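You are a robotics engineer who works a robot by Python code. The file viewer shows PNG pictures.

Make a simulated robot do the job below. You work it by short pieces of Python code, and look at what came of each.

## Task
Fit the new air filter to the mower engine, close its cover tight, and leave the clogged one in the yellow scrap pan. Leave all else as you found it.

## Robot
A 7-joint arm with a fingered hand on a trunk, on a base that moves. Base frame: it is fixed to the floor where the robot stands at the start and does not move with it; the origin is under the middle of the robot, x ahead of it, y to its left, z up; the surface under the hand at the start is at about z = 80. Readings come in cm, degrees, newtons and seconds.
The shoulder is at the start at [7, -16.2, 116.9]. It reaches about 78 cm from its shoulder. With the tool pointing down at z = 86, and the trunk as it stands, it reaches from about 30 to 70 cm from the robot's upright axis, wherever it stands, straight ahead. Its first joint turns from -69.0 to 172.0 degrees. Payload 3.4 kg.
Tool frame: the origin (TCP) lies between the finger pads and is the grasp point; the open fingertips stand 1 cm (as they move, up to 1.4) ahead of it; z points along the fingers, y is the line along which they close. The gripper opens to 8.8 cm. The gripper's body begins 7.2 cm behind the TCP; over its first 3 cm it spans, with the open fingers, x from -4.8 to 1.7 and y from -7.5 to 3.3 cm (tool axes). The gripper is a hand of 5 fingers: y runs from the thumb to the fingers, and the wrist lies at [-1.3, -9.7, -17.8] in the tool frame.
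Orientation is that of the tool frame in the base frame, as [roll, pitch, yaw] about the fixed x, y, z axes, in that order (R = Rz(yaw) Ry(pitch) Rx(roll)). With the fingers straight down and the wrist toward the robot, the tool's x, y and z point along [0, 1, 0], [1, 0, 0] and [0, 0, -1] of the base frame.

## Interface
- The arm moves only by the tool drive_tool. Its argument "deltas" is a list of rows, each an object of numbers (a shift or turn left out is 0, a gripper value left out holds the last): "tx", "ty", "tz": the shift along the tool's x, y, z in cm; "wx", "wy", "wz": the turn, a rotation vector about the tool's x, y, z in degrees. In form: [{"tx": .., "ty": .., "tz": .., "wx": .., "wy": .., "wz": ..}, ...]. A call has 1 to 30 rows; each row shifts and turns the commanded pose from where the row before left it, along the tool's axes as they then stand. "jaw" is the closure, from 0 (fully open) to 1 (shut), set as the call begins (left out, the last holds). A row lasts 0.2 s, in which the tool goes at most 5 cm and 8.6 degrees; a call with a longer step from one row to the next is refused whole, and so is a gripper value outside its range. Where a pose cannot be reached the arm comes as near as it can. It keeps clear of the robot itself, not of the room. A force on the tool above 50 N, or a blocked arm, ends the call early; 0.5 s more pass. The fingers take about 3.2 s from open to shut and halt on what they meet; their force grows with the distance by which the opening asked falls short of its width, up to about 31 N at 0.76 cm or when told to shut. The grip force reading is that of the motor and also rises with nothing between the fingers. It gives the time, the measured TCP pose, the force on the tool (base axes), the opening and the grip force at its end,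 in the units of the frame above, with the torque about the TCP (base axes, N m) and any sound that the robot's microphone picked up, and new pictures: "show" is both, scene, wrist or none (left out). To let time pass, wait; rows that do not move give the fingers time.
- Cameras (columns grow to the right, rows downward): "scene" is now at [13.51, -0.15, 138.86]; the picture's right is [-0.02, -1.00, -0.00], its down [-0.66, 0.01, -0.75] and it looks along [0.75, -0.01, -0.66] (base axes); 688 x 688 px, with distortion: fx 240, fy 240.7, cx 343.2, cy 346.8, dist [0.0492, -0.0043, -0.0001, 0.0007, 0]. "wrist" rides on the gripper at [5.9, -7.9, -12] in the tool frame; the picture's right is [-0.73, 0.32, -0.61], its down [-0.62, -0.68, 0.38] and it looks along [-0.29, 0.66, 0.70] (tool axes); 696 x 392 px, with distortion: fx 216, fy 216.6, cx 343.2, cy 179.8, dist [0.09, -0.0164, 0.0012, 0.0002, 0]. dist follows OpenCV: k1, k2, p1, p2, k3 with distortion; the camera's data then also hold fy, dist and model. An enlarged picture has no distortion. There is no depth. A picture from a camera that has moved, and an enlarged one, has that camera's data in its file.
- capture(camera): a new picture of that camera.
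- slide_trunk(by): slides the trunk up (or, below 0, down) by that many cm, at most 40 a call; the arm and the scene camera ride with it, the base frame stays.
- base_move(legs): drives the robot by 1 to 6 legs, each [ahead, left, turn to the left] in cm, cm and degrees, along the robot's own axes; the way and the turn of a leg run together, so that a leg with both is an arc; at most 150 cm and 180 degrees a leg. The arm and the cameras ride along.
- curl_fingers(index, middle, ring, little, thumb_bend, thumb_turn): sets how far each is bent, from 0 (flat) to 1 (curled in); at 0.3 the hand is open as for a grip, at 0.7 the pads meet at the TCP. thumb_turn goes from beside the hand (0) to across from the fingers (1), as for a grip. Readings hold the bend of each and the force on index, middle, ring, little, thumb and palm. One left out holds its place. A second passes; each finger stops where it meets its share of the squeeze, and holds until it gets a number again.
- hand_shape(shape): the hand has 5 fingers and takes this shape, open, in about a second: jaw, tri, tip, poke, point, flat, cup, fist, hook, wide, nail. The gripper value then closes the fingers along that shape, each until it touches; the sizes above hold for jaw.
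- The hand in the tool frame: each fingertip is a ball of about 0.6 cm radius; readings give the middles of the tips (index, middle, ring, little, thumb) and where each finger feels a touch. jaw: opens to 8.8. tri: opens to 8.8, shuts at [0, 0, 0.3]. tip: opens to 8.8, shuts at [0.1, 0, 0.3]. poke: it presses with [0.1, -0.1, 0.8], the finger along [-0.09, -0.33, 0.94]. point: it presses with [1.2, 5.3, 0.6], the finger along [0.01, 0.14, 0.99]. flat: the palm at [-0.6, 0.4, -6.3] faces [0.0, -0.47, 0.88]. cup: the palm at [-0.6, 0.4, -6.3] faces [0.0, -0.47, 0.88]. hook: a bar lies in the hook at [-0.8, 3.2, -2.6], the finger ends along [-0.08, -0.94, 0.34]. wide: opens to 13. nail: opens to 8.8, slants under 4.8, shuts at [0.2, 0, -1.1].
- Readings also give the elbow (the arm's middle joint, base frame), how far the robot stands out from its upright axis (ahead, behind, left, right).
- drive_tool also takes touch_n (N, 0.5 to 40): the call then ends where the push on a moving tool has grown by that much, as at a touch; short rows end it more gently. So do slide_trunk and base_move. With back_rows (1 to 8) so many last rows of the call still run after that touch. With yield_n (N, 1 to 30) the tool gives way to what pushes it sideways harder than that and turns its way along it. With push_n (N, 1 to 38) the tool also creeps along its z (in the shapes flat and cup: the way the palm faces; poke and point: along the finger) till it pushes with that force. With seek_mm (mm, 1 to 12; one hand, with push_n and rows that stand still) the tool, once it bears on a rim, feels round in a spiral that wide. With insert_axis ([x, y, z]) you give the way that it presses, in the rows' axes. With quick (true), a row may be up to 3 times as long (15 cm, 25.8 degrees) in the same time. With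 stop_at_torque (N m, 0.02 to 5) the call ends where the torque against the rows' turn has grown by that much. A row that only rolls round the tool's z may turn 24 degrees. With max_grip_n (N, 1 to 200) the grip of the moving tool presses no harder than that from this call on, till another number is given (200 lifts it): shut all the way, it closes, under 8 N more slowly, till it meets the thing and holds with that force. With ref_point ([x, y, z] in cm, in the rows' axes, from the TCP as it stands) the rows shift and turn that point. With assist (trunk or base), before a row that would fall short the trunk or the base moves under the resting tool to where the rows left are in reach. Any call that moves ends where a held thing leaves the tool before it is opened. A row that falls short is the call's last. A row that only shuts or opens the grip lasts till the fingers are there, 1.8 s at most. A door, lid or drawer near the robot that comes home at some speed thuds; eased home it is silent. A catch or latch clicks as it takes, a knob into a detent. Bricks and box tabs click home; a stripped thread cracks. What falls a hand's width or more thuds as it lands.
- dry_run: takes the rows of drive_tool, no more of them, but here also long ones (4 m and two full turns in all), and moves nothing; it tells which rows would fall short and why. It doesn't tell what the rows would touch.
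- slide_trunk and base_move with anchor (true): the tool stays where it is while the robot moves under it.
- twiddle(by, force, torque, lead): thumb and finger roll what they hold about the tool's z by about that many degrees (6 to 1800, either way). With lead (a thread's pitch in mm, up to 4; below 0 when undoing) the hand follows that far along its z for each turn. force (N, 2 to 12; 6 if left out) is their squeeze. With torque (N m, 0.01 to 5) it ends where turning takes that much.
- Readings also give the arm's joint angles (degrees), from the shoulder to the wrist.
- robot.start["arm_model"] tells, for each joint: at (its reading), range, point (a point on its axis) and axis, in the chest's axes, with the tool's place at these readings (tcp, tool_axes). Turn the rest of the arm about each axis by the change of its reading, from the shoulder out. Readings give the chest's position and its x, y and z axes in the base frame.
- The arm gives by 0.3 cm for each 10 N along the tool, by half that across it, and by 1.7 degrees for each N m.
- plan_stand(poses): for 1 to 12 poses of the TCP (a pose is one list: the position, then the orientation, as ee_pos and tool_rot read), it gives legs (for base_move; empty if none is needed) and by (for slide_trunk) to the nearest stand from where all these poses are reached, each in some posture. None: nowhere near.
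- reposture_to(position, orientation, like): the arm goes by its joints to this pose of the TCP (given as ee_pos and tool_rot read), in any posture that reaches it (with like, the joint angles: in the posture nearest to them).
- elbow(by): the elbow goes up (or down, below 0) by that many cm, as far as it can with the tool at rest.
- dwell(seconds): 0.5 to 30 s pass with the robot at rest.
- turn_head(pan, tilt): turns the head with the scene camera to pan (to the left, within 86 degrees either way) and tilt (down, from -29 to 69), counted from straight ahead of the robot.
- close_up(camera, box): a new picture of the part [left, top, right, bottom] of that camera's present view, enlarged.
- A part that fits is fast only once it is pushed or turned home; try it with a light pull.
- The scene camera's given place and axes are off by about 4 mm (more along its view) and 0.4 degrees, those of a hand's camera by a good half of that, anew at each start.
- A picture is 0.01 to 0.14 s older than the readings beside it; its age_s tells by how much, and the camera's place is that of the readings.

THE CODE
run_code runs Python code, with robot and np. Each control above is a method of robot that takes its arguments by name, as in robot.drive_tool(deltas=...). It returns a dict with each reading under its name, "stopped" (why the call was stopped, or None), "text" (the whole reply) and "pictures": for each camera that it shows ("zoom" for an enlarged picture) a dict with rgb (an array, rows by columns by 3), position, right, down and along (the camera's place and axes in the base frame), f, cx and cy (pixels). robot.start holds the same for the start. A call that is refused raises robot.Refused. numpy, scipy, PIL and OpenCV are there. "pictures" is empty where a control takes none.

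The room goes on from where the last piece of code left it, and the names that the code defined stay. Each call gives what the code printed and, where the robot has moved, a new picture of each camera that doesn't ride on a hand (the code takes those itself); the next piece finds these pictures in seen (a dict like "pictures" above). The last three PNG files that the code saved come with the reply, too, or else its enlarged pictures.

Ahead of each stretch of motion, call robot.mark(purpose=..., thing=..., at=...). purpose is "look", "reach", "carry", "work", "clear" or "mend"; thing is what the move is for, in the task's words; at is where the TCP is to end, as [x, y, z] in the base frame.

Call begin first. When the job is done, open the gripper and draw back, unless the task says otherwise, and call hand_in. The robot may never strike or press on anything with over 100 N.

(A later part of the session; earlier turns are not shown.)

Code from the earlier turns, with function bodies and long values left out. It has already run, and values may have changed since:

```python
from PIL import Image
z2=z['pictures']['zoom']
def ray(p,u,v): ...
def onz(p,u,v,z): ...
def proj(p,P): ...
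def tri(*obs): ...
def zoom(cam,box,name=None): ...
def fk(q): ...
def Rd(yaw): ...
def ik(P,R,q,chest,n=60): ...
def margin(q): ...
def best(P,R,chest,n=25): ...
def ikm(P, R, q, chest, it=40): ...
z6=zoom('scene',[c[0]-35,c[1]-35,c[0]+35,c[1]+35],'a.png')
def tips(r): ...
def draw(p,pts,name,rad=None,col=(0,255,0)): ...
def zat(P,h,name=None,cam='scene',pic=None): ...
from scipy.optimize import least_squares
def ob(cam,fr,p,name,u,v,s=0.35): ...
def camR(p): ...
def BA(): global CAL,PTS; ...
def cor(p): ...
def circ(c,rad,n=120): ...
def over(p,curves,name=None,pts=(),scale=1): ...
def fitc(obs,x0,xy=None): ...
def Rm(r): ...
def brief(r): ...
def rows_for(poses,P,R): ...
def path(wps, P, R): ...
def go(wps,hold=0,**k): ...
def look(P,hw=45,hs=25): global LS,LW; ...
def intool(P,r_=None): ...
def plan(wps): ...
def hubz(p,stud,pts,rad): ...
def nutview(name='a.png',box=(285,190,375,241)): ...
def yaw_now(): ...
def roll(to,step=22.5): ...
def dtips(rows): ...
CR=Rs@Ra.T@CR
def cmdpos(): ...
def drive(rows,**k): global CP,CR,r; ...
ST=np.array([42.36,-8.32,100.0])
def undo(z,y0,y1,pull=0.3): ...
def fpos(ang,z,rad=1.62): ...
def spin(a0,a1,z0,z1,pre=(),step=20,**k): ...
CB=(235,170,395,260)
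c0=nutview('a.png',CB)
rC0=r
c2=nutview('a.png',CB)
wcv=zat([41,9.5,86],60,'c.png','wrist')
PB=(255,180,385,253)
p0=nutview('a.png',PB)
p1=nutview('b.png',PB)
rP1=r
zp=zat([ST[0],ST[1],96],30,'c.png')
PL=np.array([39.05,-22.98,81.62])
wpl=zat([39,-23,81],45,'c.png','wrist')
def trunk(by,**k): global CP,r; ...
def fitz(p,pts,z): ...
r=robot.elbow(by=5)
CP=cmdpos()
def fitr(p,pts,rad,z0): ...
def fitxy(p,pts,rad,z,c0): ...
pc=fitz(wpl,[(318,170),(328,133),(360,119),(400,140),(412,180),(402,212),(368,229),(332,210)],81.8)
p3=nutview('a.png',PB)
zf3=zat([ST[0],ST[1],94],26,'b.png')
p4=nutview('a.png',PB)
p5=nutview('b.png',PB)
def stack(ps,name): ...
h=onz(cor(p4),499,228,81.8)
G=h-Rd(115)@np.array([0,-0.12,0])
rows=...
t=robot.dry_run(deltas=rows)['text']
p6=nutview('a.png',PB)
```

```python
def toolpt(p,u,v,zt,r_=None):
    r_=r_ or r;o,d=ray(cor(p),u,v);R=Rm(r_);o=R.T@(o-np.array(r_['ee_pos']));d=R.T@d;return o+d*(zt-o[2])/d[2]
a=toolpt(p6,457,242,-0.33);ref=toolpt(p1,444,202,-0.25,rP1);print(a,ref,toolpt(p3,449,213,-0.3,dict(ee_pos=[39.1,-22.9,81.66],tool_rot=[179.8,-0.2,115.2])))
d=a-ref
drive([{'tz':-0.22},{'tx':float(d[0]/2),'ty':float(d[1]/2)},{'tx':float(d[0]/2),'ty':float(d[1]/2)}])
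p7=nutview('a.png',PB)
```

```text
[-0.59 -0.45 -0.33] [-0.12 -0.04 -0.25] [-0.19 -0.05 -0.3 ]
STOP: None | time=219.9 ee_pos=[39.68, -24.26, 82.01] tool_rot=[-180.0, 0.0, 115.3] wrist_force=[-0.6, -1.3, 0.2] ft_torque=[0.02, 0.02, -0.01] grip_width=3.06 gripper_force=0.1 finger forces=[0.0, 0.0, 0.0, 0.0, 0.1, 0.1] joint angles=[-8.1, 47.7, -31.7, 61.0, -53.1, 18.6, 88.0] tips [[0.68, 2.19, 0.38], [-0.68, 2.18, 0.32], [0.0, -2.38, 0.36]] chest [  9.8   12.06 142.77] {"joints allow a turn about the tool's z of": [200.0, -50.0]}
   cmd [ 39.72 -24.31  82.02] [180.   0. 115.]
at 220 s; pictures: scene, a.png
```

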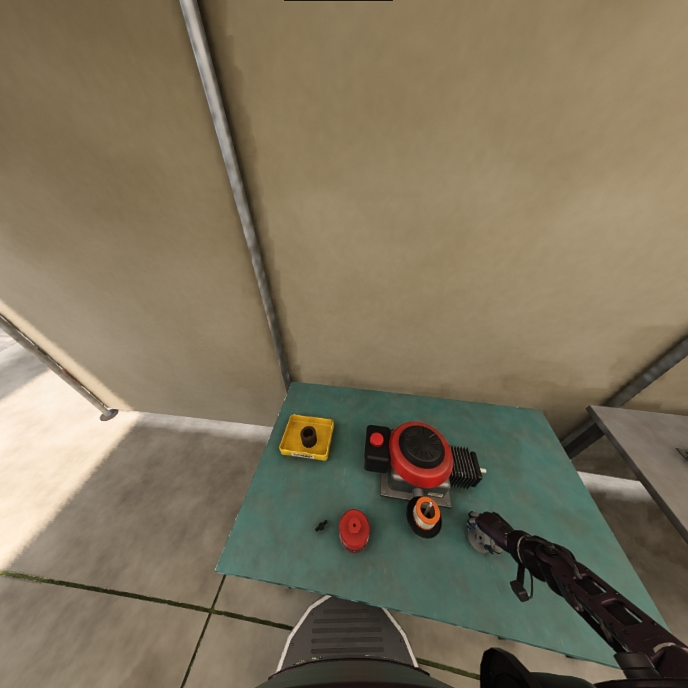

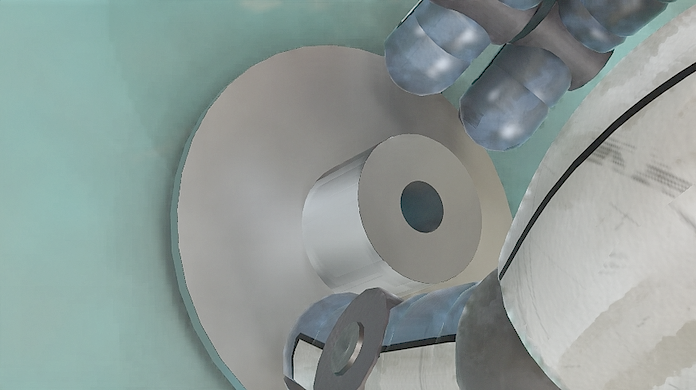

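```python
for zt in(-0.1,0.0,0.1): print(toolpt(p7,422,207,zt))
d=toolpt(p7,422,207,-0.03)-ref;print(d)
drive([{'tx':float(d[0]),'ty':float(d[1])}]+[{'tz':0}]*8,jaw=1.0,max_grip_n=7.5)
p8=nutview('a.png',PB)
```

```text
[ 0.1 -0.1 -0.1]
[ 0.05 -0.04  0.  ]
[0.01 0.03 0.1 ]
[ 0.19 -0.02  0.22]
STOP: None | time=221.7 ee_pos=[39.76, -24.11, 81.86] tool_rot=[-180.0, 0.0, 115.3] wrist_force=[-0.5, -0.3, 0.3] ft_torque=[0.02, 0.0, -0.01] grip_width=1.27 gripper_force=7.5 finger forces=[2.6, 4.4, 0.0, 0.0, 6.6, 0.0] joint angles=[-8.3, 47.7, -31.8, 61.5, -53.1, 18.1, 88.1] tips [[0.82, 0.89, 0.32], [-0.81, 1.42, 0.33], [0.09, -1.15, 0.16]] chest [  9.8   12.05 142.77] {'mean force': [-0.04, 0.24, -0.12], 'touch': [[0.47, 0.6, 0.34], [-0.65, 0.96, 0.27], None, None, [0.01, -0.79, 0.25]], "joints allow a turn about the tool's z of": [210.0, -60.0]}
   cmd [ 39.63 -24.15  82.02] [180.   0. 115.]
at 222 s; pictures: scene, a.png
```

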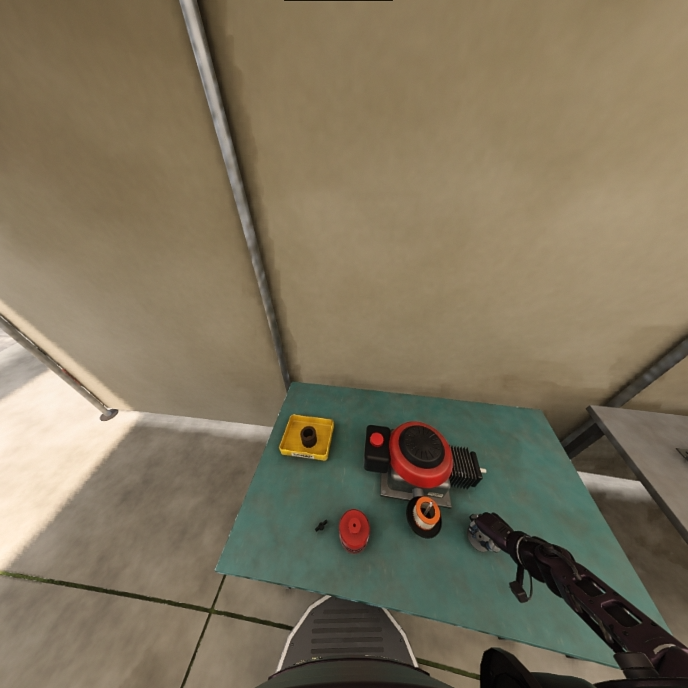

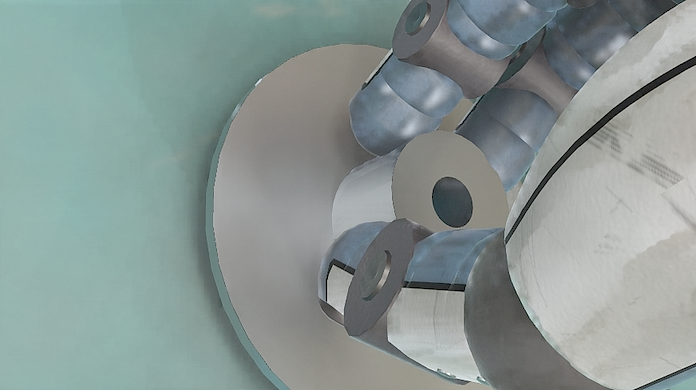

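```python
hp=toolpt(p8,452,202,-0.03);off=(hp-ref)*[1,1,0];print(off)
robot.mark(purpose='carry',thing='plate for the air filter',at=[42.4,-8.3,96.4])
T=np.array([ST[0],ST[1],102.7])-Rd(165)@off
rows=plan([(CP+[0,0,2],115,1.0),([39.6,-23.5,92],118,3.2),([40,-19,101],135,3.2),([41.6,-11.5,103.8],158,2.8),(T,165,1.2)])
t=robot.dry_run(deltas=rows)['text'];print(len(rows),t);assert t.startswith('every')
drive(rows)
p5=nutview('b.png',PB);zp2=zat([ST[0],ST[1],96],30,'c.png')
stack([p1,p5],'b.png')
```

```text
[-0.13  0.28  0.  ]
15 every row is in reach
fingertips at the last pose, as now bent (base frame): [[41.6, -7.5, 102.4], [43.3, -7.4, 102.4], [44.0, -9.7, 107.9], [44.9, -9.9, 108.3], [41.7, -9.7, 102.5]]
STOP: None | time=225.1 ee_pos=[42.14, -8.69, 102.63] tool_rot=[179.8, 0.2, 165.4] wrist_force=[-0.6, -0.3, -0.4] ft_torque=[0.01, 0.04, 0.01] grip_width=1.26 gripper_force=7.8 finger forces=[2.6, 4.3, 0.1, 0.0, 6.6, 0.1] joint angles=[31.0, 73.6, -70.7, 114.8, -90.6, 34.0, 129.0] tips [[0.82, 0.89, 0.32], [-0.81, 1.42, 0.33], [0.09, -1.15, 0.16]] chest [  9.81  12.04 142.76] {'touch': [[0.47, 0.61, 0.38], [-0.76, 1.06, 0.28], None, None, [-0.05, -0.84, 0.17]], "joints allow a turn about the tool's z of": [10.0, -200.0]}
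   cmd [ 42.17  -8.56 102.7 ] [180.   0. 165.]
at 225 s; pictures: scene, c.png, b.png
```

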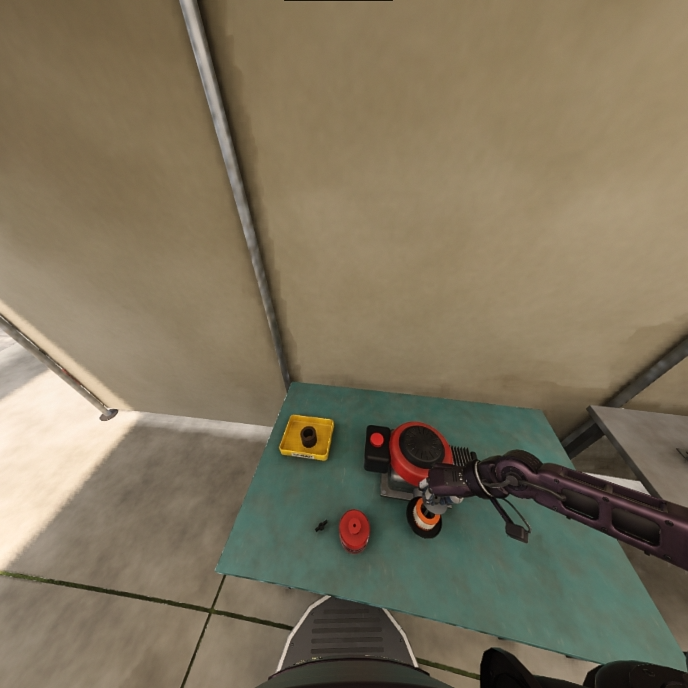

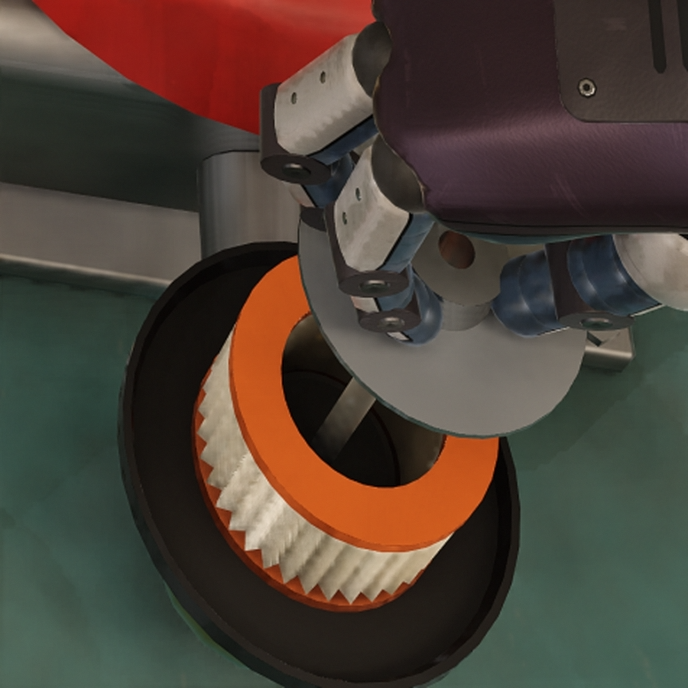

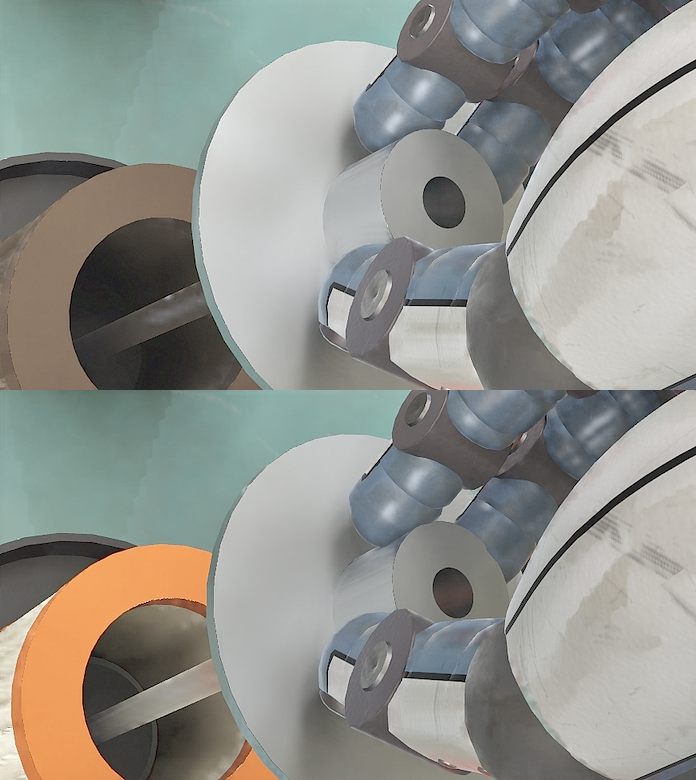

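```python
from scipy.ndimage import map_coordinates,gaussian_filter
def edgefit(p,c,rad,arcs=None,search=7,it=3,show=None):
    # refine a horizontal circle (fixed z, radius) on picture edges; arcs: pixel-mask function
    pc=cor(p);im=np.stack([gaussian_filter((p['rgb'][...,k]/255.)**0.6,1.0) for k in range(3)],-1);H,W=im.shape[:2];c=np.array(c,float)
    for _ in range(it):
        uv=proj(pc,circ(c,rad,181));uo=proj(pc,circ(c,rad+0.05,181));tg=np.gradient(uv,axis=0);n=np.stack([tg[:,1],-tg[:,0]],1);n/=np.linalg.norm(n,axis=1)[:,None]
        pts=[]
        for a,b in zip(uv,n):
            if not(8<a[0]<W-8 and 8<a[1]<H-8) or (arcs and not arcs(*a)):continue
            s=np.arange(-search,search+.01,0.25);q=a+s[:,None]*b
            v=np.stack([map_coordinates(im[...,k],[q[:,1],q[:,0]],order=3,prefilter=False) for k in range(3)],1)
            g=np.linalg.norm(np.gradient(v,axis=0),axis=1);i=g.argmax()
            if 0<i<len(s)-1: pts.append(q[i])
        X=np.array([onz(pc,*q,c[2])[:2] for q in pts])
        s=least_squares(lambda x:np.linalg.norm(X-x,axis=1)-rad,c[:2],loss='cauchy',f_scale=0.03);c[:2]=s.x;search=max(3,search*0.6)
    return c,len(pts),np.median(np.abs(s.fun)).round(3)
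def near(pts,d=45):
    P=np.array(pts,float);P=np.vstack([P[i]+(P[i+1]-P[i])*t for i in range(len(P)-1) for t in np.linspace(0,1,8)])
    return lambda u,v:np.min(np.hypot(P[:,0]-u,P[:,1]-v))<d
res={}
for nm,w_,s_,z0,hw,hs in[('ref',p1,zp,101.6,(444,202),(465,248)),('now',p5,zp2,101.35,(453,202),(457,250))]:
    fw=edgefit(w_,[ST[0],ST[1],94.8],2.8,lambda u,v:u<175 and v<330,9);fw2=edgefit(w_,fw[0],1.77,lambda u,v:u<175 and v<380,5)
    fs=edgefit(s_,[ST[0],ST[1],94.8],1.77,lambda u,v:(u<300 or v>450),7)
    print(nm,'filter w',fw,fw2,'s',fs)
    print('   hole',tri((cor(w_),*hw),(cor(s_),*hs)))
    for z in(z0-0.2,z0,z0+0.2):
        cw=onz(cor(w_),*hw,z+1.35);cw[2]=z;cs_=onz(cor(s_),*hs,z+1.35);cs_[2]=z
        print('   ',z,'w',edgefit(w_,cw,2.77,lambda u,v:(v<90 and u<385),6)[0],edgefit(w_,cw,2.77,lambda u,v:u<385 and not(u>300 and v>150),6),'s',edgefit(s_,cs_,2.77,lambda u,v:v>245 and not(u>500 and v<335),6))
```

```text
ref filter w (array([42.28, -8.34, 94.8 ]), 42, np.float64(0.007)) (array([42.3 , -8.33, 94.8 ]), 67, np.float64(0.004)) s (array([42.35, -8.35, 94.8 ]), 79, np.float64(0.005))
   hole (array([ 42.45,  -8.42, 102.98]), [0.04, 0.04])
    101.39999999999999 w [ 42.49  -8.29 101.4 ] (array([ 42.46,  -8.31, 101.4 ]), 70, np.float64(0.007)) s (array([ 42.5 ,  -8.49, 101.4 ]), 64, np.float64(0.008))
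    101.6 w [ 42.4   -8.42 101.6 ] (array([ 42.39,  -8.42, 101.6 ]), 71, np.float64(0.003)) s (array([ 42.45,  -8.43, 101.6 ]), 65, np.float64(0.008))
    101.8 w [ 42.31  -8.55 101.8 ] (array([ 42.33,  -8.52, 101.8 ]), 69, np.float64(0.007)) s (array([ 42.4 ,  -8.37, 101.8 ]), 64, np.float64(0.007))
now filter w (array([42.32, -8.47, 94.8 ]), 42, np.float64(0.005)) (array([42.32, -8.48, 94.8 ]), 68, np.float64(0.004)) s (array([42.36, -8.39, 94.8 ]), 91, np.float64(0.004))
   hole (array([ 42.61,  -8.6 , 102.7 ]), [0.0, 0.0])
    101.14999999999999 w [ 42.62  -8.51 101.15] (array([ 42.62,  -8.51, 101.15]), 67, np.float64(0.005)) s (array([ 42.6 ,  -8.65, 101.15]), 74, np.float64(0.022))
    101.35 w [ 42.52  -8.64 101.35] (array([ 42.55,  -8.62, 101.35]), 70, np.float64(0.004)) s (array([ 42.55,  -8.59, 101.35]), 67, np.float64(0.018))
    101.55 w [ 42.43  -8.77 101.55] (array([ 42.47,  -8.72, 101.55]), 69, np.float64(0.007)) s (array([ 42.47,  -8.48, 101.55]), 81, np.float64(0.032))
at 225 s; pictures: none, as the robot has not moved
```

```python
T=CP+[-0.19,0.16,0]
go([(T+[0,0,-0.4],165,0.25),(T+[0,0,-2.2],165,0.15)],touch_n=2.5)
p9=nutview('a.png',PB);zp3=zat([ST[0],ST[1],96],30,'b.png')
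```

```text
STOP: None | time=228.4 ee_pos=[41.95, -8.4, 100.45] tool_rot=[179.7, 0.1, 165.3] wrist_force=[0.8, 0.9, 0.0] ft_torque=[0.02, 0.01, 0.02] grip_width=1.14 gripper_force=7.4 finger forces=[3.7, 5.0, 0.0, 0.0, 6.5, 0.0] joint angles=[31.2, 71.3, -74.2, 111.5, -90.7, 31.2, 127.0] tips [[0.69, 0.92, 0.41], [-0.68, 1.41, 0.27], [-0.03, -1.28, 0.22]] chest [  9.84  11.94 142.84] {'touch': [[0.42, 0.6, 0.44], [-0.73, 1.04, 0.29], None, None, [-0.06, -0.95, 0.16]], "joints allow a turn about the tool's z of": [10.0, -200.0]}
   cmd [ 41.98  -8.4  100.5 ] [180.   0. 165.]
at 228 s; pictures: scene, a.png, b.png
```

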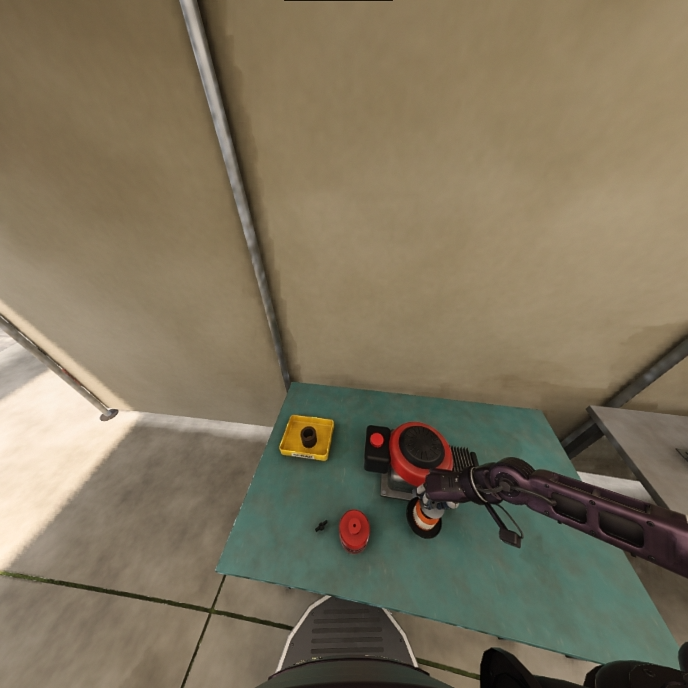

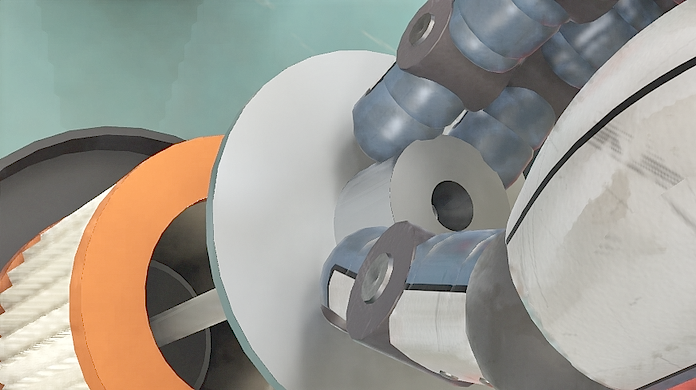

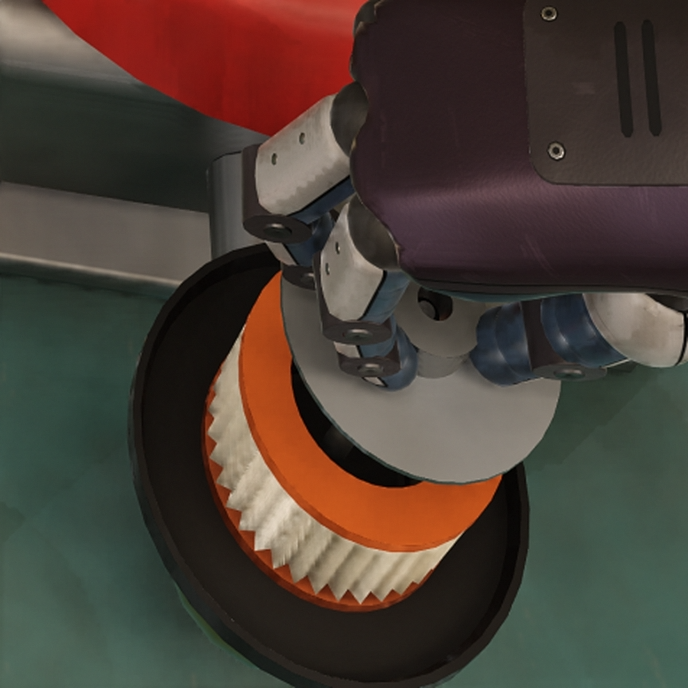

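```python
T=CP+[0.04,0.03,0]
go([([T[0],T[1],97.0],165,0.45),([T[0],T[1],95.8],165,0.17)],touch_n=4)
p10=nutview('a.png',PB);zp4=zat([ST[0],ST[1],96],30,'b.png');stack([p0,p10],'a.png')
```

```text
STOP: stopped in row 16: the force on the tool changed by as much as was asked; the commanded pose now lies on the row's line, as far along as the tool got | time=232.1 ee_pos=[41.98, -8.37, 96.25] tool_rot=[179.8, 0.1, 165.3] wrist_force=[-0.4, 0.6, 0.1] ft_torque=[0.0, -0.03, -0.02] grip_width=1.16 gripper_force=6.6 finger forces=[2.8, 5.5, 0.0, 0.1, 6.7, 0.1] joint angles=[27.9, 66.3, -74.9, 103.4, -88.1, 28.4, 120.0] tips [[0.85, 0.79, 0.33], [-0.71, 1.31, 0.3], [-0.03, -1.28, 0.22]] chest [  9.86  11.93 142.83] {'touch': [[0.53, 0.56, 0.3], [-0.77, 0.96, 0.34], None, None, [-0.05, -0.94, 0.23]], "joints allow a turn about the tool's z of": [10.0, -210.0], 'stopped in row 16': "the force on the tool changed by as much as was asked; the commanded pose now lies on the row's line, as far along as the tool got"}
   cmd [41.96 -8.42 96.18] [180.   0. 165.]
at 232 s; pictures: scene, b.png, a.png
```

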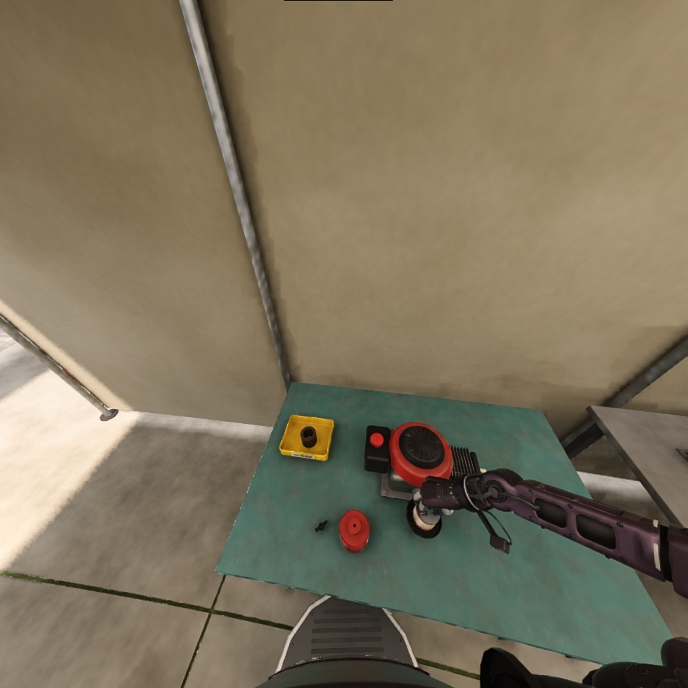

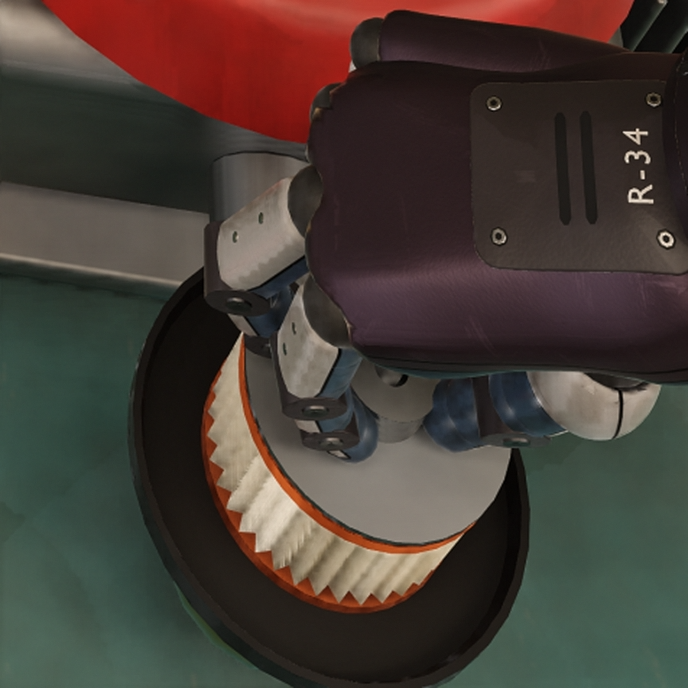

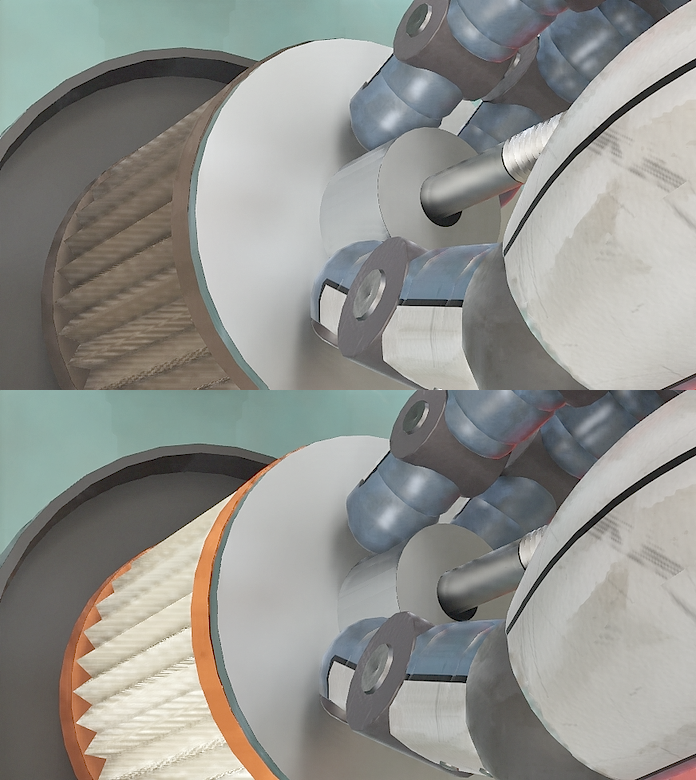

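```python
def oncyl(p,u,v,c,rad):
    o,d=ray(cor(p),u,v);e=o[:2]-np.array(c[:2]);A=d[:2]@d[:2];B=e@d[:2];t=(-B-np.sqrt(max(0,B*B-A*(e@e-rad*rad))))/A;P=o+t*d
    return np.degrees(np.arctan2(P[1]-c[1],P[0]-c[0]))%360,P[2]
print('orig label',oncyl(z2,218,380,ST,3.97),oncyl(z2,464,411,ST,3.97),oncyl(z6,233,473,ST,3.97),oncyl(z6,454,509,ST,3.97))
cc=onz(cor(wcv),383,158,88.75);print(cc)
print('now label',oncyl(wcv,180,118,cc,3.97),oncyl(wcv,260,347,cc,3.97))
robot.mark(purpose='clear',thing='plate for the air filter',at=[42.2,-8.3,102])
drive([{'tz':0}]*3+[{'tz':-0.4},{'tz':-1.2},{'tz':-2.2}],jaw=0.45)
robot.mark(purpose='reach',thing='air filter cover',at=[41,9.5,88.5])
rows=plan([([42,-8,102.6],163,3),([41.6,0,102.6],145,3),([41.1,7.5,98],128,3),([41.03,9.53,92],120,2.5),([41.03,9.53,88.5],120,1.0)])
t=robot.dry_run(deltas=rows)['text'];print(len(rows),t);assert t.startswith('every')
drive(rows)
c3=nutview('a.png',CB);zo2=zat([ST[0],ST[1],94],28,'b.png');stack([c2,c3],'a.png')
```

```text
orig label (np.float64(119.80268322448592), np.float64(93.97508250444261)) (np.float64(224.01480825726688), np.float64(93.7558763689006)) (np.float64(119.52414508580691), np.float64(93.87569122457265)) (np.float64(223.5810785661821), np.float64(93.43708662503612))
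[40.91  9.7  88.75]
now label (np.float64(119.51594108442647), np.float64(83.79671974622111)) (np.float64(224.9358876095067), np.float64(84.23177082132081))
STOP: None | time=234.8 ee_pos=[41.84, -8.34, 100.06] tool_rot=[179.8, 0.2, 165.3] wrist_force=[0.4, -0.9, 0.7] ft_torque=[-0.03, 0.01, 0.04] grip_width=4.96 gripper_force=0.1 finger forces=[0.0, 0.1, 0.0, 0.0, 0.1, 0.0] joint angles=[30.3, 70.8, -73.7, 110.9, -91.2, 31.0, 126.8] tips [[0.73, 3.01, 0.43], [-0.69, 2.99, 0.32], [-0.01, -3.09, 0.31]] chest [  9.83  11.92 142.83] {"joints allow a turn about the tool's z of": [10.0, -200.0]}
   cmd [41.96 -8.42 99.98] [180.   0. 165.]
14 would fall short: row 8, 9, 10 (row 8: joint 5, 7 at its end (1 is at the shoulder); short by 2.2 cm and 3.0 degrees; another posture of the arm reaches the last pose; with assist the robot looks for a place from which the rows are in reach)
fingertips at the last pose, as now bent (base frame): [[43.2, 11.7, 88.1], [44.0, 10.5, 88.2], [41.5, 7.4, 93.2], [41.9, 6.5, 93.7], [38.3, 8.0, 88.2]]
Traceback (most recent call last):
  File "code65", line 12, in <module>
    t=robot.dry_run(deltas=rows)['text'];print(len(rows),t);assert t.startswith('every')
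                                                                   ~~~~~~~~~~~~^^^^^^^^^
AssertionError
at 235 s; pictures: scene
```

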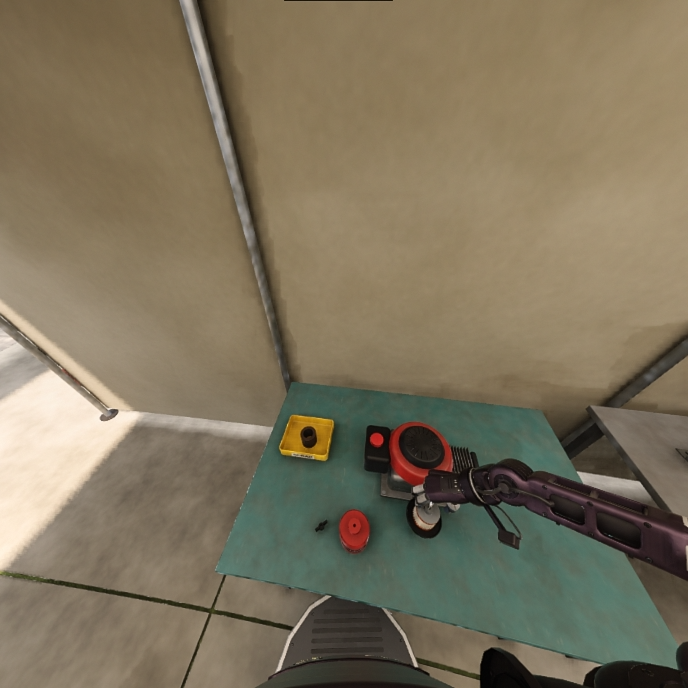

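```python
rows=plan([([42,-8,102.6],165,3),([41.6,0,102.6],165,3),([41.1,7.5,98],165,3),([40.98,9.68,92],165,2.5),([40.98,9.68,88.6],165,1.0)])
t=robot.dry_run(deltas=rows)['text'];print(len(rows),t);assert t.startswith('every')
drive(rows)
c3=nutview('a.png',CB);stack([c2,c3],'a.png')
```

```text
14 every row is in reach
fingertips at the last pose, as now bent (base frame): [[41.0, 12.8, 88.2], [42.4, 12.4, 88.3], [42.8, 8.6, 93.3], [43.7, 8.2, 93.8], [40.1, 6.7, 88.3]]
STOP: None | time=238.0 ee_pos=[40.83, 9.74, 88.51] tool_rot=[179.8, 0.1, 165.3] wrist_force=[-0.1, 0.1, 1.0] ft_torque=[0.04, -0.03, 0.03] grip_width=4.96 gripper_force=0.1 finger forces=[0.0, 0.0, 0.0, 0.0, 0.0, 0.1] joint angles=[14.4, 33.6, -63.4, 93.8, -131.5, 37.9, 148.2] tips [[0.73, 3.01, 0.43], [-0.69, 2.99, 0.32], [-0.01, -3.09, 0.31]] chest [  9.77  12.02 143.  ] {"joints allow a turn about the tool's z of": [30.0, -230.0]}
   cmd [40.98  9.68 88.6 ] [180.   0. 165.]
at 238 s; pictures: scene, a.png
```

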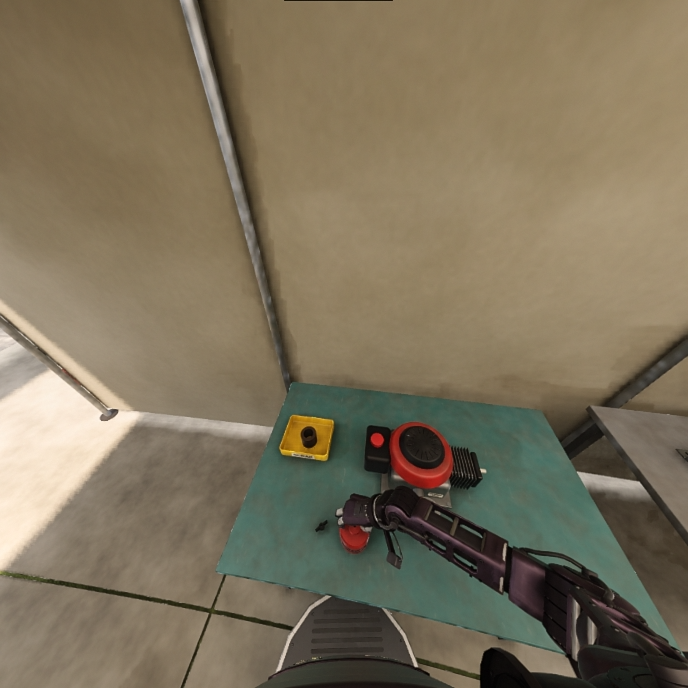

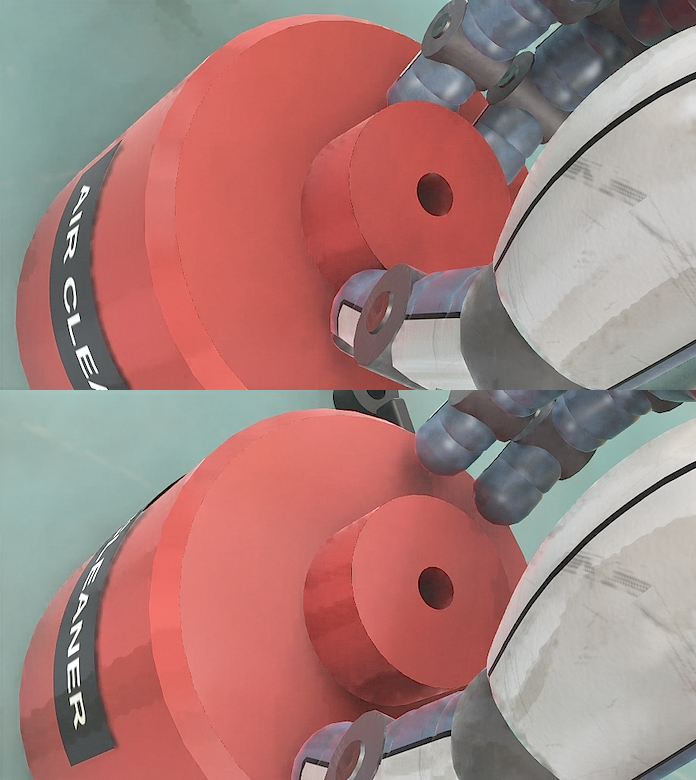

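```python
drive([{'tx':-0.1}]+[{'tz':0}]*9,jaw=1.0,max_grip_n=15)
c4=nutview('a.png',CB)
ff=r['finger forces'];assert ff[0]>2 and ff[1]>2 and ff[4]>4 and r['grip_width']>2
robot.mark(purpose='carry',thing='air filter cover',at=[42.4,-8.3,98.3])
rows=plan([(CP+[0,0,2],165,1.0),([41.1,9,100],165,3.3),([41.4,6,108],165,3),([41.9,-1,111.5],165,2.8),([ST[0],ST[1],110.8],165,2),([ST[0],ST[1],106.5],165,1.5)])
t=robot.dry_run(deltas=rows)['text'];print(len(rows),t);assert t.startswith('every')
drive(rows)
CB2=(205,160,415,278)
c5=nutview('b.png',CB2);zc2=zat([ST[0],ST[1],98],38,'c.png')
```

```text
STOP: None | time=241.4 ee_pos=[40.98, 9.75, 88.61] tool_rot=[179.7, 0.1, 165.3] wrist_force=[-0.4, -0.3, 0.1] ft_torque=[-0.03, -0.06, 0.01] grip_width=2.31 gripper_force=10.2 finger forces=[5.6, 4.7, 0.0, 0.0, 10.0, 0.0] joint angles=[14.5, 33.5, -63.4, 93.6, -131.3, 37.9, 148.0] tips [[0.67, 1.68, 0.4], [-0.77, 1.55, 0.36], [0.17, -2.11, 0.27]] chest [  9.77  12.01 143.  ] {'mean force': [0.14, 0.07, -0.04], 'touch': [[0.61, 1.36, 0.33], [-0.53, 1.36, 0.31], None, None, [0.14, -1.65, 0.23]], "joints allow a turn about the tool's z of": [30.0, -230.0]}
   cmd [41.08  9.65 88.6 ] [180.   0. 165.]
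18 every row is in reach
fingertips at the last pose, as now bent (base frame): [[42.1, -6.5, 106.1], [43.5, -7.0, 106.2], [44.2, -9.2, 112.0], [45.2, -9.6, 112.4], [41.7, -10.3, 106.3]]
STOP: None | time=245.4 ee_pos=[42.38, -8.47, 106.38] tool_rot=[179.7, 0.1, 165.4] wrist_force=[0.0, -0.2, -1.8] ft_torque=[-0.02, -0.02, -0.01] grip_width=2.21 gripper_force=14.7 finger forces=[8.0, 7.3, 0.0, 0.1, 14.1, 0.0] joint angles=[6.2, 70.5, -34.5, 120.1, -94.5, 48.9, 132.7] tips [[0.71, 1.59, 0.29], [-0.77, 1.55, 0.36], [-0.01, -2.09, 0.21]] chest [  9.81  11.94 142.94] {'touch': [[0.61, 1.23, 0.34], [-0.58, 1.31, 0.3], None, None, [-0.1, -1.69, 0.2]], "joints allow a turn about the tool's z of": [20.0, -190.0]}
   cmd [ 42.36  -8.32 106.5 ] [180.   0. 165.]
at 245 s; pictures: scene, a.png, b.png, c.png
```

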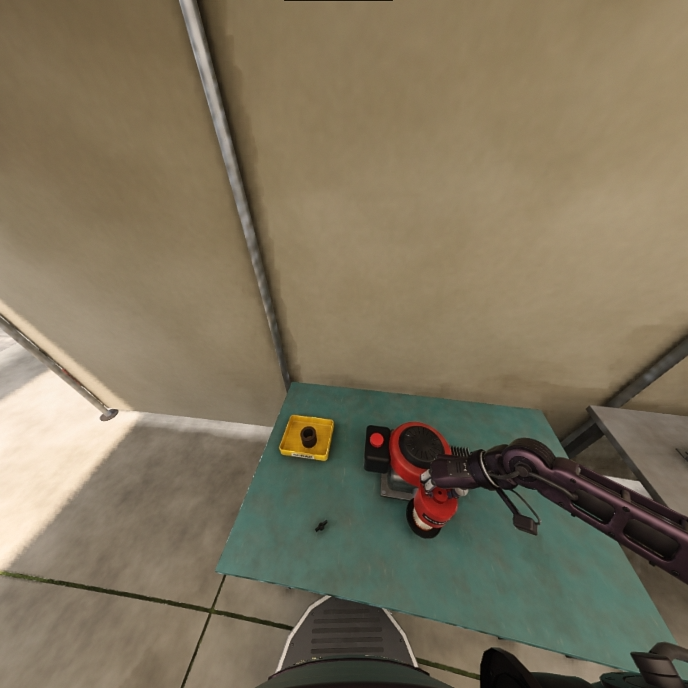

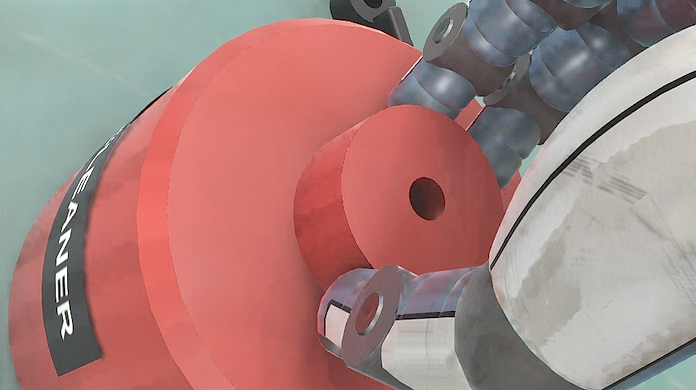

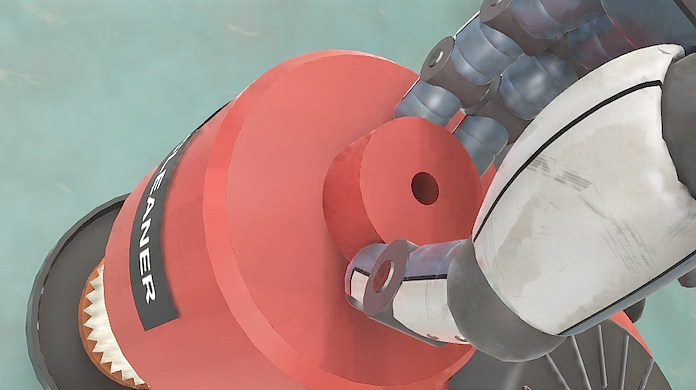

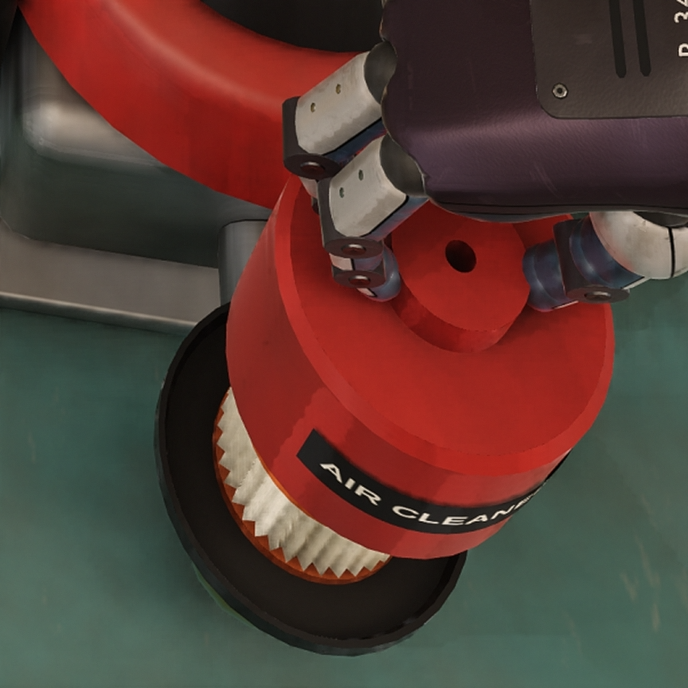

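```python
H=tri((cor(c5),425,188),(cor(zc2),460,256));print('hole',H)
H=H[0]
print('bottom s',fitxy(zc2,[(226,345),(235,400),(265,462),(320,520),(380,552),(425,559),(470,549)],3.96,H[2]-8.6,ST))
print('bottom w',fitxy(c5,[(104,275),(110,232),(128,197),(110,320),(128,362),(150,388)],3.96,H[2]-8.6,ST))
print('filter bottom s',edgefit(zc2,[ST[0],ST[1],89.8],2.8,lambda u,v:(u<235 and v>420) or (v>520 and u<300) or v>565,6))
d=np.array([42.38,-8.35])-H[:2];print(d)
go([([CP[0]+d[0],CP[1]+d[1],102.4],165,0.9)])
c6=nutview('a.png',CB2);zc3=zat([ST[0],ST[1],96],34,'b.png')
```

```text
hole (array([ 42.14,  -8.42, 106.74]), [0.1, 0.1])
bottom s (array([42.14, -8.44, 98.14]), np.float64(0.026))
bottom w (array([42.04, -8.44, 98.14]), np.float64(0.024))
filter bottom s (array([42.28, -8.33, 89.8 ]), 67, np.float64(0.005))
[0.24 0.07]
STOP: None | time=246.8 ee_pos=[42.49, -8.19, 102.29] tool_rot=[179.8, 0.1, 165.3] wrist_force=[0.4, 0.1, -0.4] ft_torque=[-0.02, 0.02, 0.01] grip_width=2.21 gripper_force=15.4 finger forces=[8.1, 7.1, 0.0, 0.1, 14.1, 0.0] joint angles=[5.2, 65.3, -37.1, 114.1, -97.3, 47.5, 128.5] tips [[0.71, 1.59, 0.29], [-0.77, 1.55, 0.36], [-0.01, -2.09, 0.21]] chest [  9.81  11.96 142.94] {'touch': [[0.65, 1.31, 0.27], [-0.62, 1.3, 0.26], None, None, [-0.08, -1.69, 0.26]], "joints allow a turn about the tool's z of": [70.0, -200.0]}
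   cmd [ 42.6   -8.25 102.4 ] [180.   0. 165.]
at 247 s; pictures: scene, a.png, b.png
```

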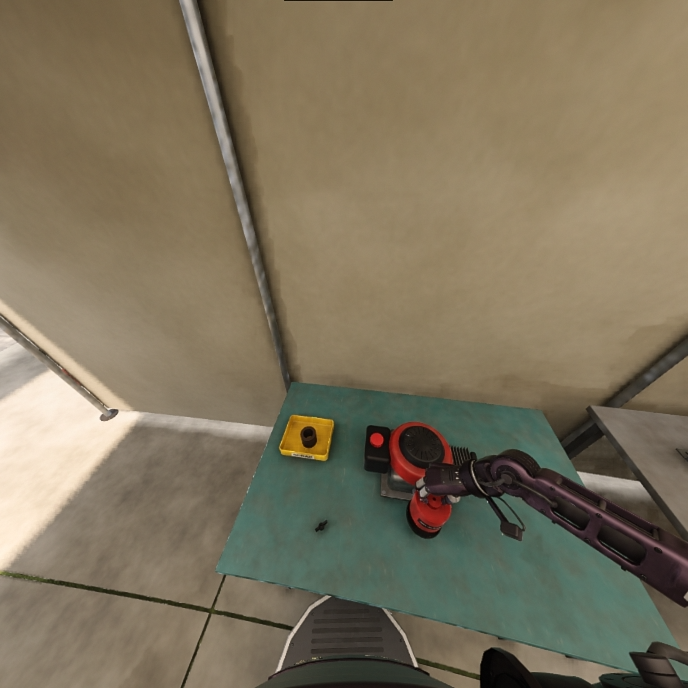

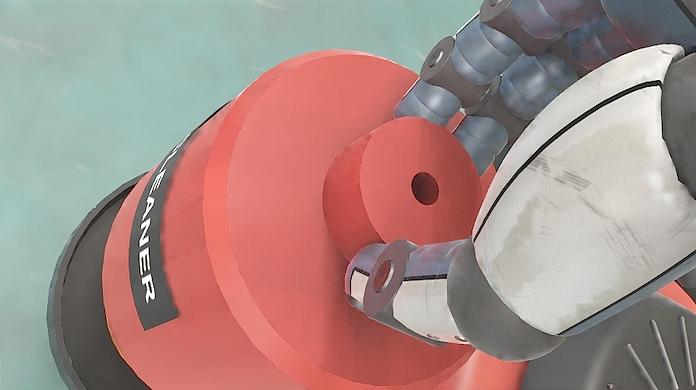

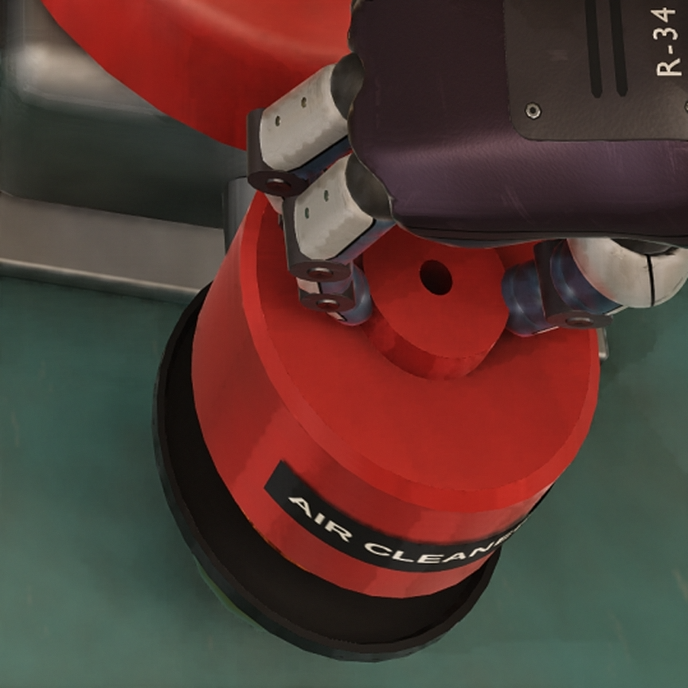

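```python
H=tri((cor(c6),425,188),(cor(zc3),435,277));print('hole',H);H=H[0]
for nm,p in[('ref',zp3),('ref2',zf3),('now',zc3)]:
    print(nm,edgefit(p,[ST[0],ST[1],90.66],4.38,lambda u,v:v>340 and u<480,4))
print('stud in ref2',onz(cor(zf3),450,265,100.05),onz(cor(zf3),450,265,100.15))
print('hole s',onz(cor(zc3),435,277,r['ee_pos'][2]+0.15),onz(cor(zc3),435,277,r['ee_pos'][2]+0.3))
print('hole in tool now',toolpt(c6,425,188,-0.15),'first grasp',toolpt(c0,433,191,-0.3,rC0))
```

```text
hole (array([ 42.35,  -8.19, 102.61]), [0.0, 0.0])
ref (array([42.35, -8.4 , 90.66]), 50, np.float64(0.014))
ref2 (array([42.35, -8.39, 90.66]), 38, np.float64(0.012))
now (array([42.42, -8.33, 90.66]), 68, np.float64(0.019))
stud in ref2 [ 42.33  -8.31 100.05] [ 42.3   -8.27 100.15]
hole s [ 42.39  -8.24 102.44] [ 42.35  -8.19 102.59]
hole in tool now [ 0.06  0.08 -0.15] first grasp [ 0.28 -0.14 -0.3 ]
at 247 s; pictures: none, as the robot has not moved
```

```python
T=CP+[0.03,-0.05,0]
go([([T[0],T[1],100.8],165,0.17),([T[0],T[1],99.5],165,0.3)],touch_n=3)
c7=nutview('a.png',CB2);zc4=zat([ST[0],ST[1],95],32,'b.png')
```

```text
STOP: None | time=250.2 ee_pos=[42.55, -8.22, 99.52] tool_rot=[179.7, 0.1, 165.3] wrist_force=[0.3, 0.1, -1.6] ft_torque=[-0.01, 0.02, -0.02] grip_width=2.21 gripper_force=15.2 finger forces=[8.2, 7.0, 0.1, 0.0, 13.9, 0.0] joint angles=[4.7, 62.0, -38.4, 109.0, -97.6, 46.3, 124.1] tips [[0.72, 1.69, 0.27], [-0.77, 1.52, 0.32], [0.09, -2.1, 0.26]] chest [  9.81  11.96 142.94] {'touch': [[0.58, 1.24, 0.32], [-0.49, 1.16, 0.33], None, None, [0.15, -1.71, 0.24]], "joints allow a turn about the tool's z of": [70.0, -200.0]}
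   cmd [42.63 -8.3  99.5 ] [180.   0. 165.]
at 250 s; pictures: scene, a.png, b.png
```

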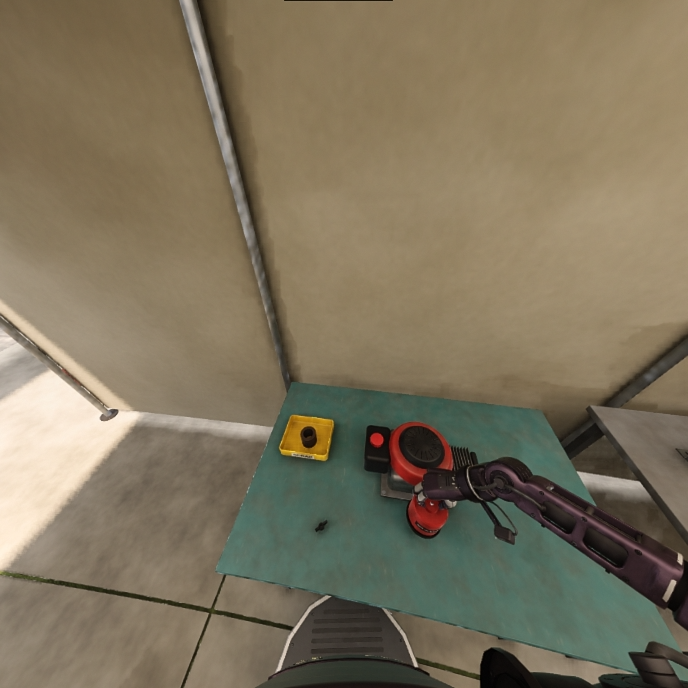

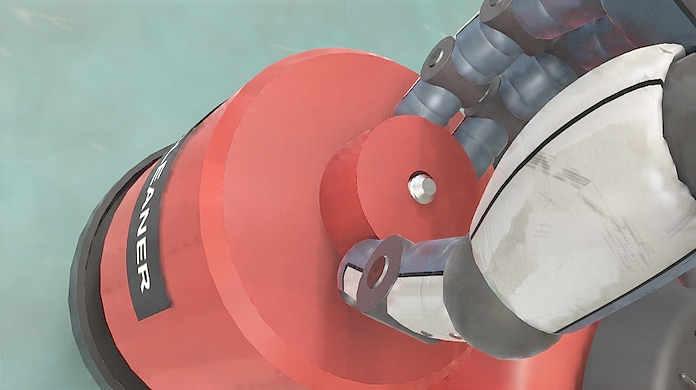

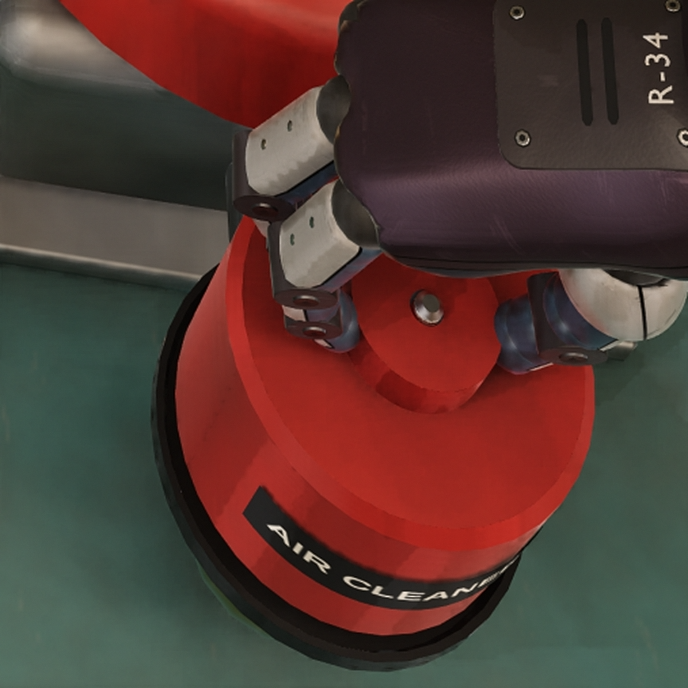

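```python
robot.mark(purpose='work',thing='air filter cover',at=[42.6,-8.3,98.2])
go([([T[0],T[1],97.6],165,0.17)],touch_n=6)
c8=nutview('a.png',CB);stack([c0,c8],'a.png');zc5=zat([ST[0],ST[1],95],32,'b.png')
```

```text
STOP: stopped in row 12: the force on the tool changed by as much as was asked; the commanded pose now lies on the row's line, as far along as the tool got | time=253.0 ee_pos=[42.58, -8.23, 98.09] tool_rot=[179.7, 0.2, 165.3] wrist_force=[-1.0, 0.4, 0.8] ft_torque=[0.01, -0.02, 0.01] grip_width=2.15 gripper_force=14.7 finger forces=[8.1, 8.1, 0.0, 0.0, 14.8, 0.1] joint angles=[4.5, 60.3, -39.0, 106.3, -97.6, 45.8, 122.0] tips [[0.72, 1.61, 0.27], [-0.77, 1.52, 0.32], [-0.07, -2.07, 0.11]] chest [  9.78  11.97 142.93] {'touch': [[0.64, 1.29, 0.33], [-0.56, 1.27, 0.43], None, None, [-0.02, -1.66, 0.21]], "joints allow a turn about the tool's z of": [70.0, -200.0], 'stopped in row 12': "the force on the tool changed by as much as was asked; the commanded pose now lies on the row's line, as far along as the tool got"}
   cmd [42.55 -8.23 98.12] [180.   0. 165.]
at 253 s; pictures: scene, a.png, b.png
```

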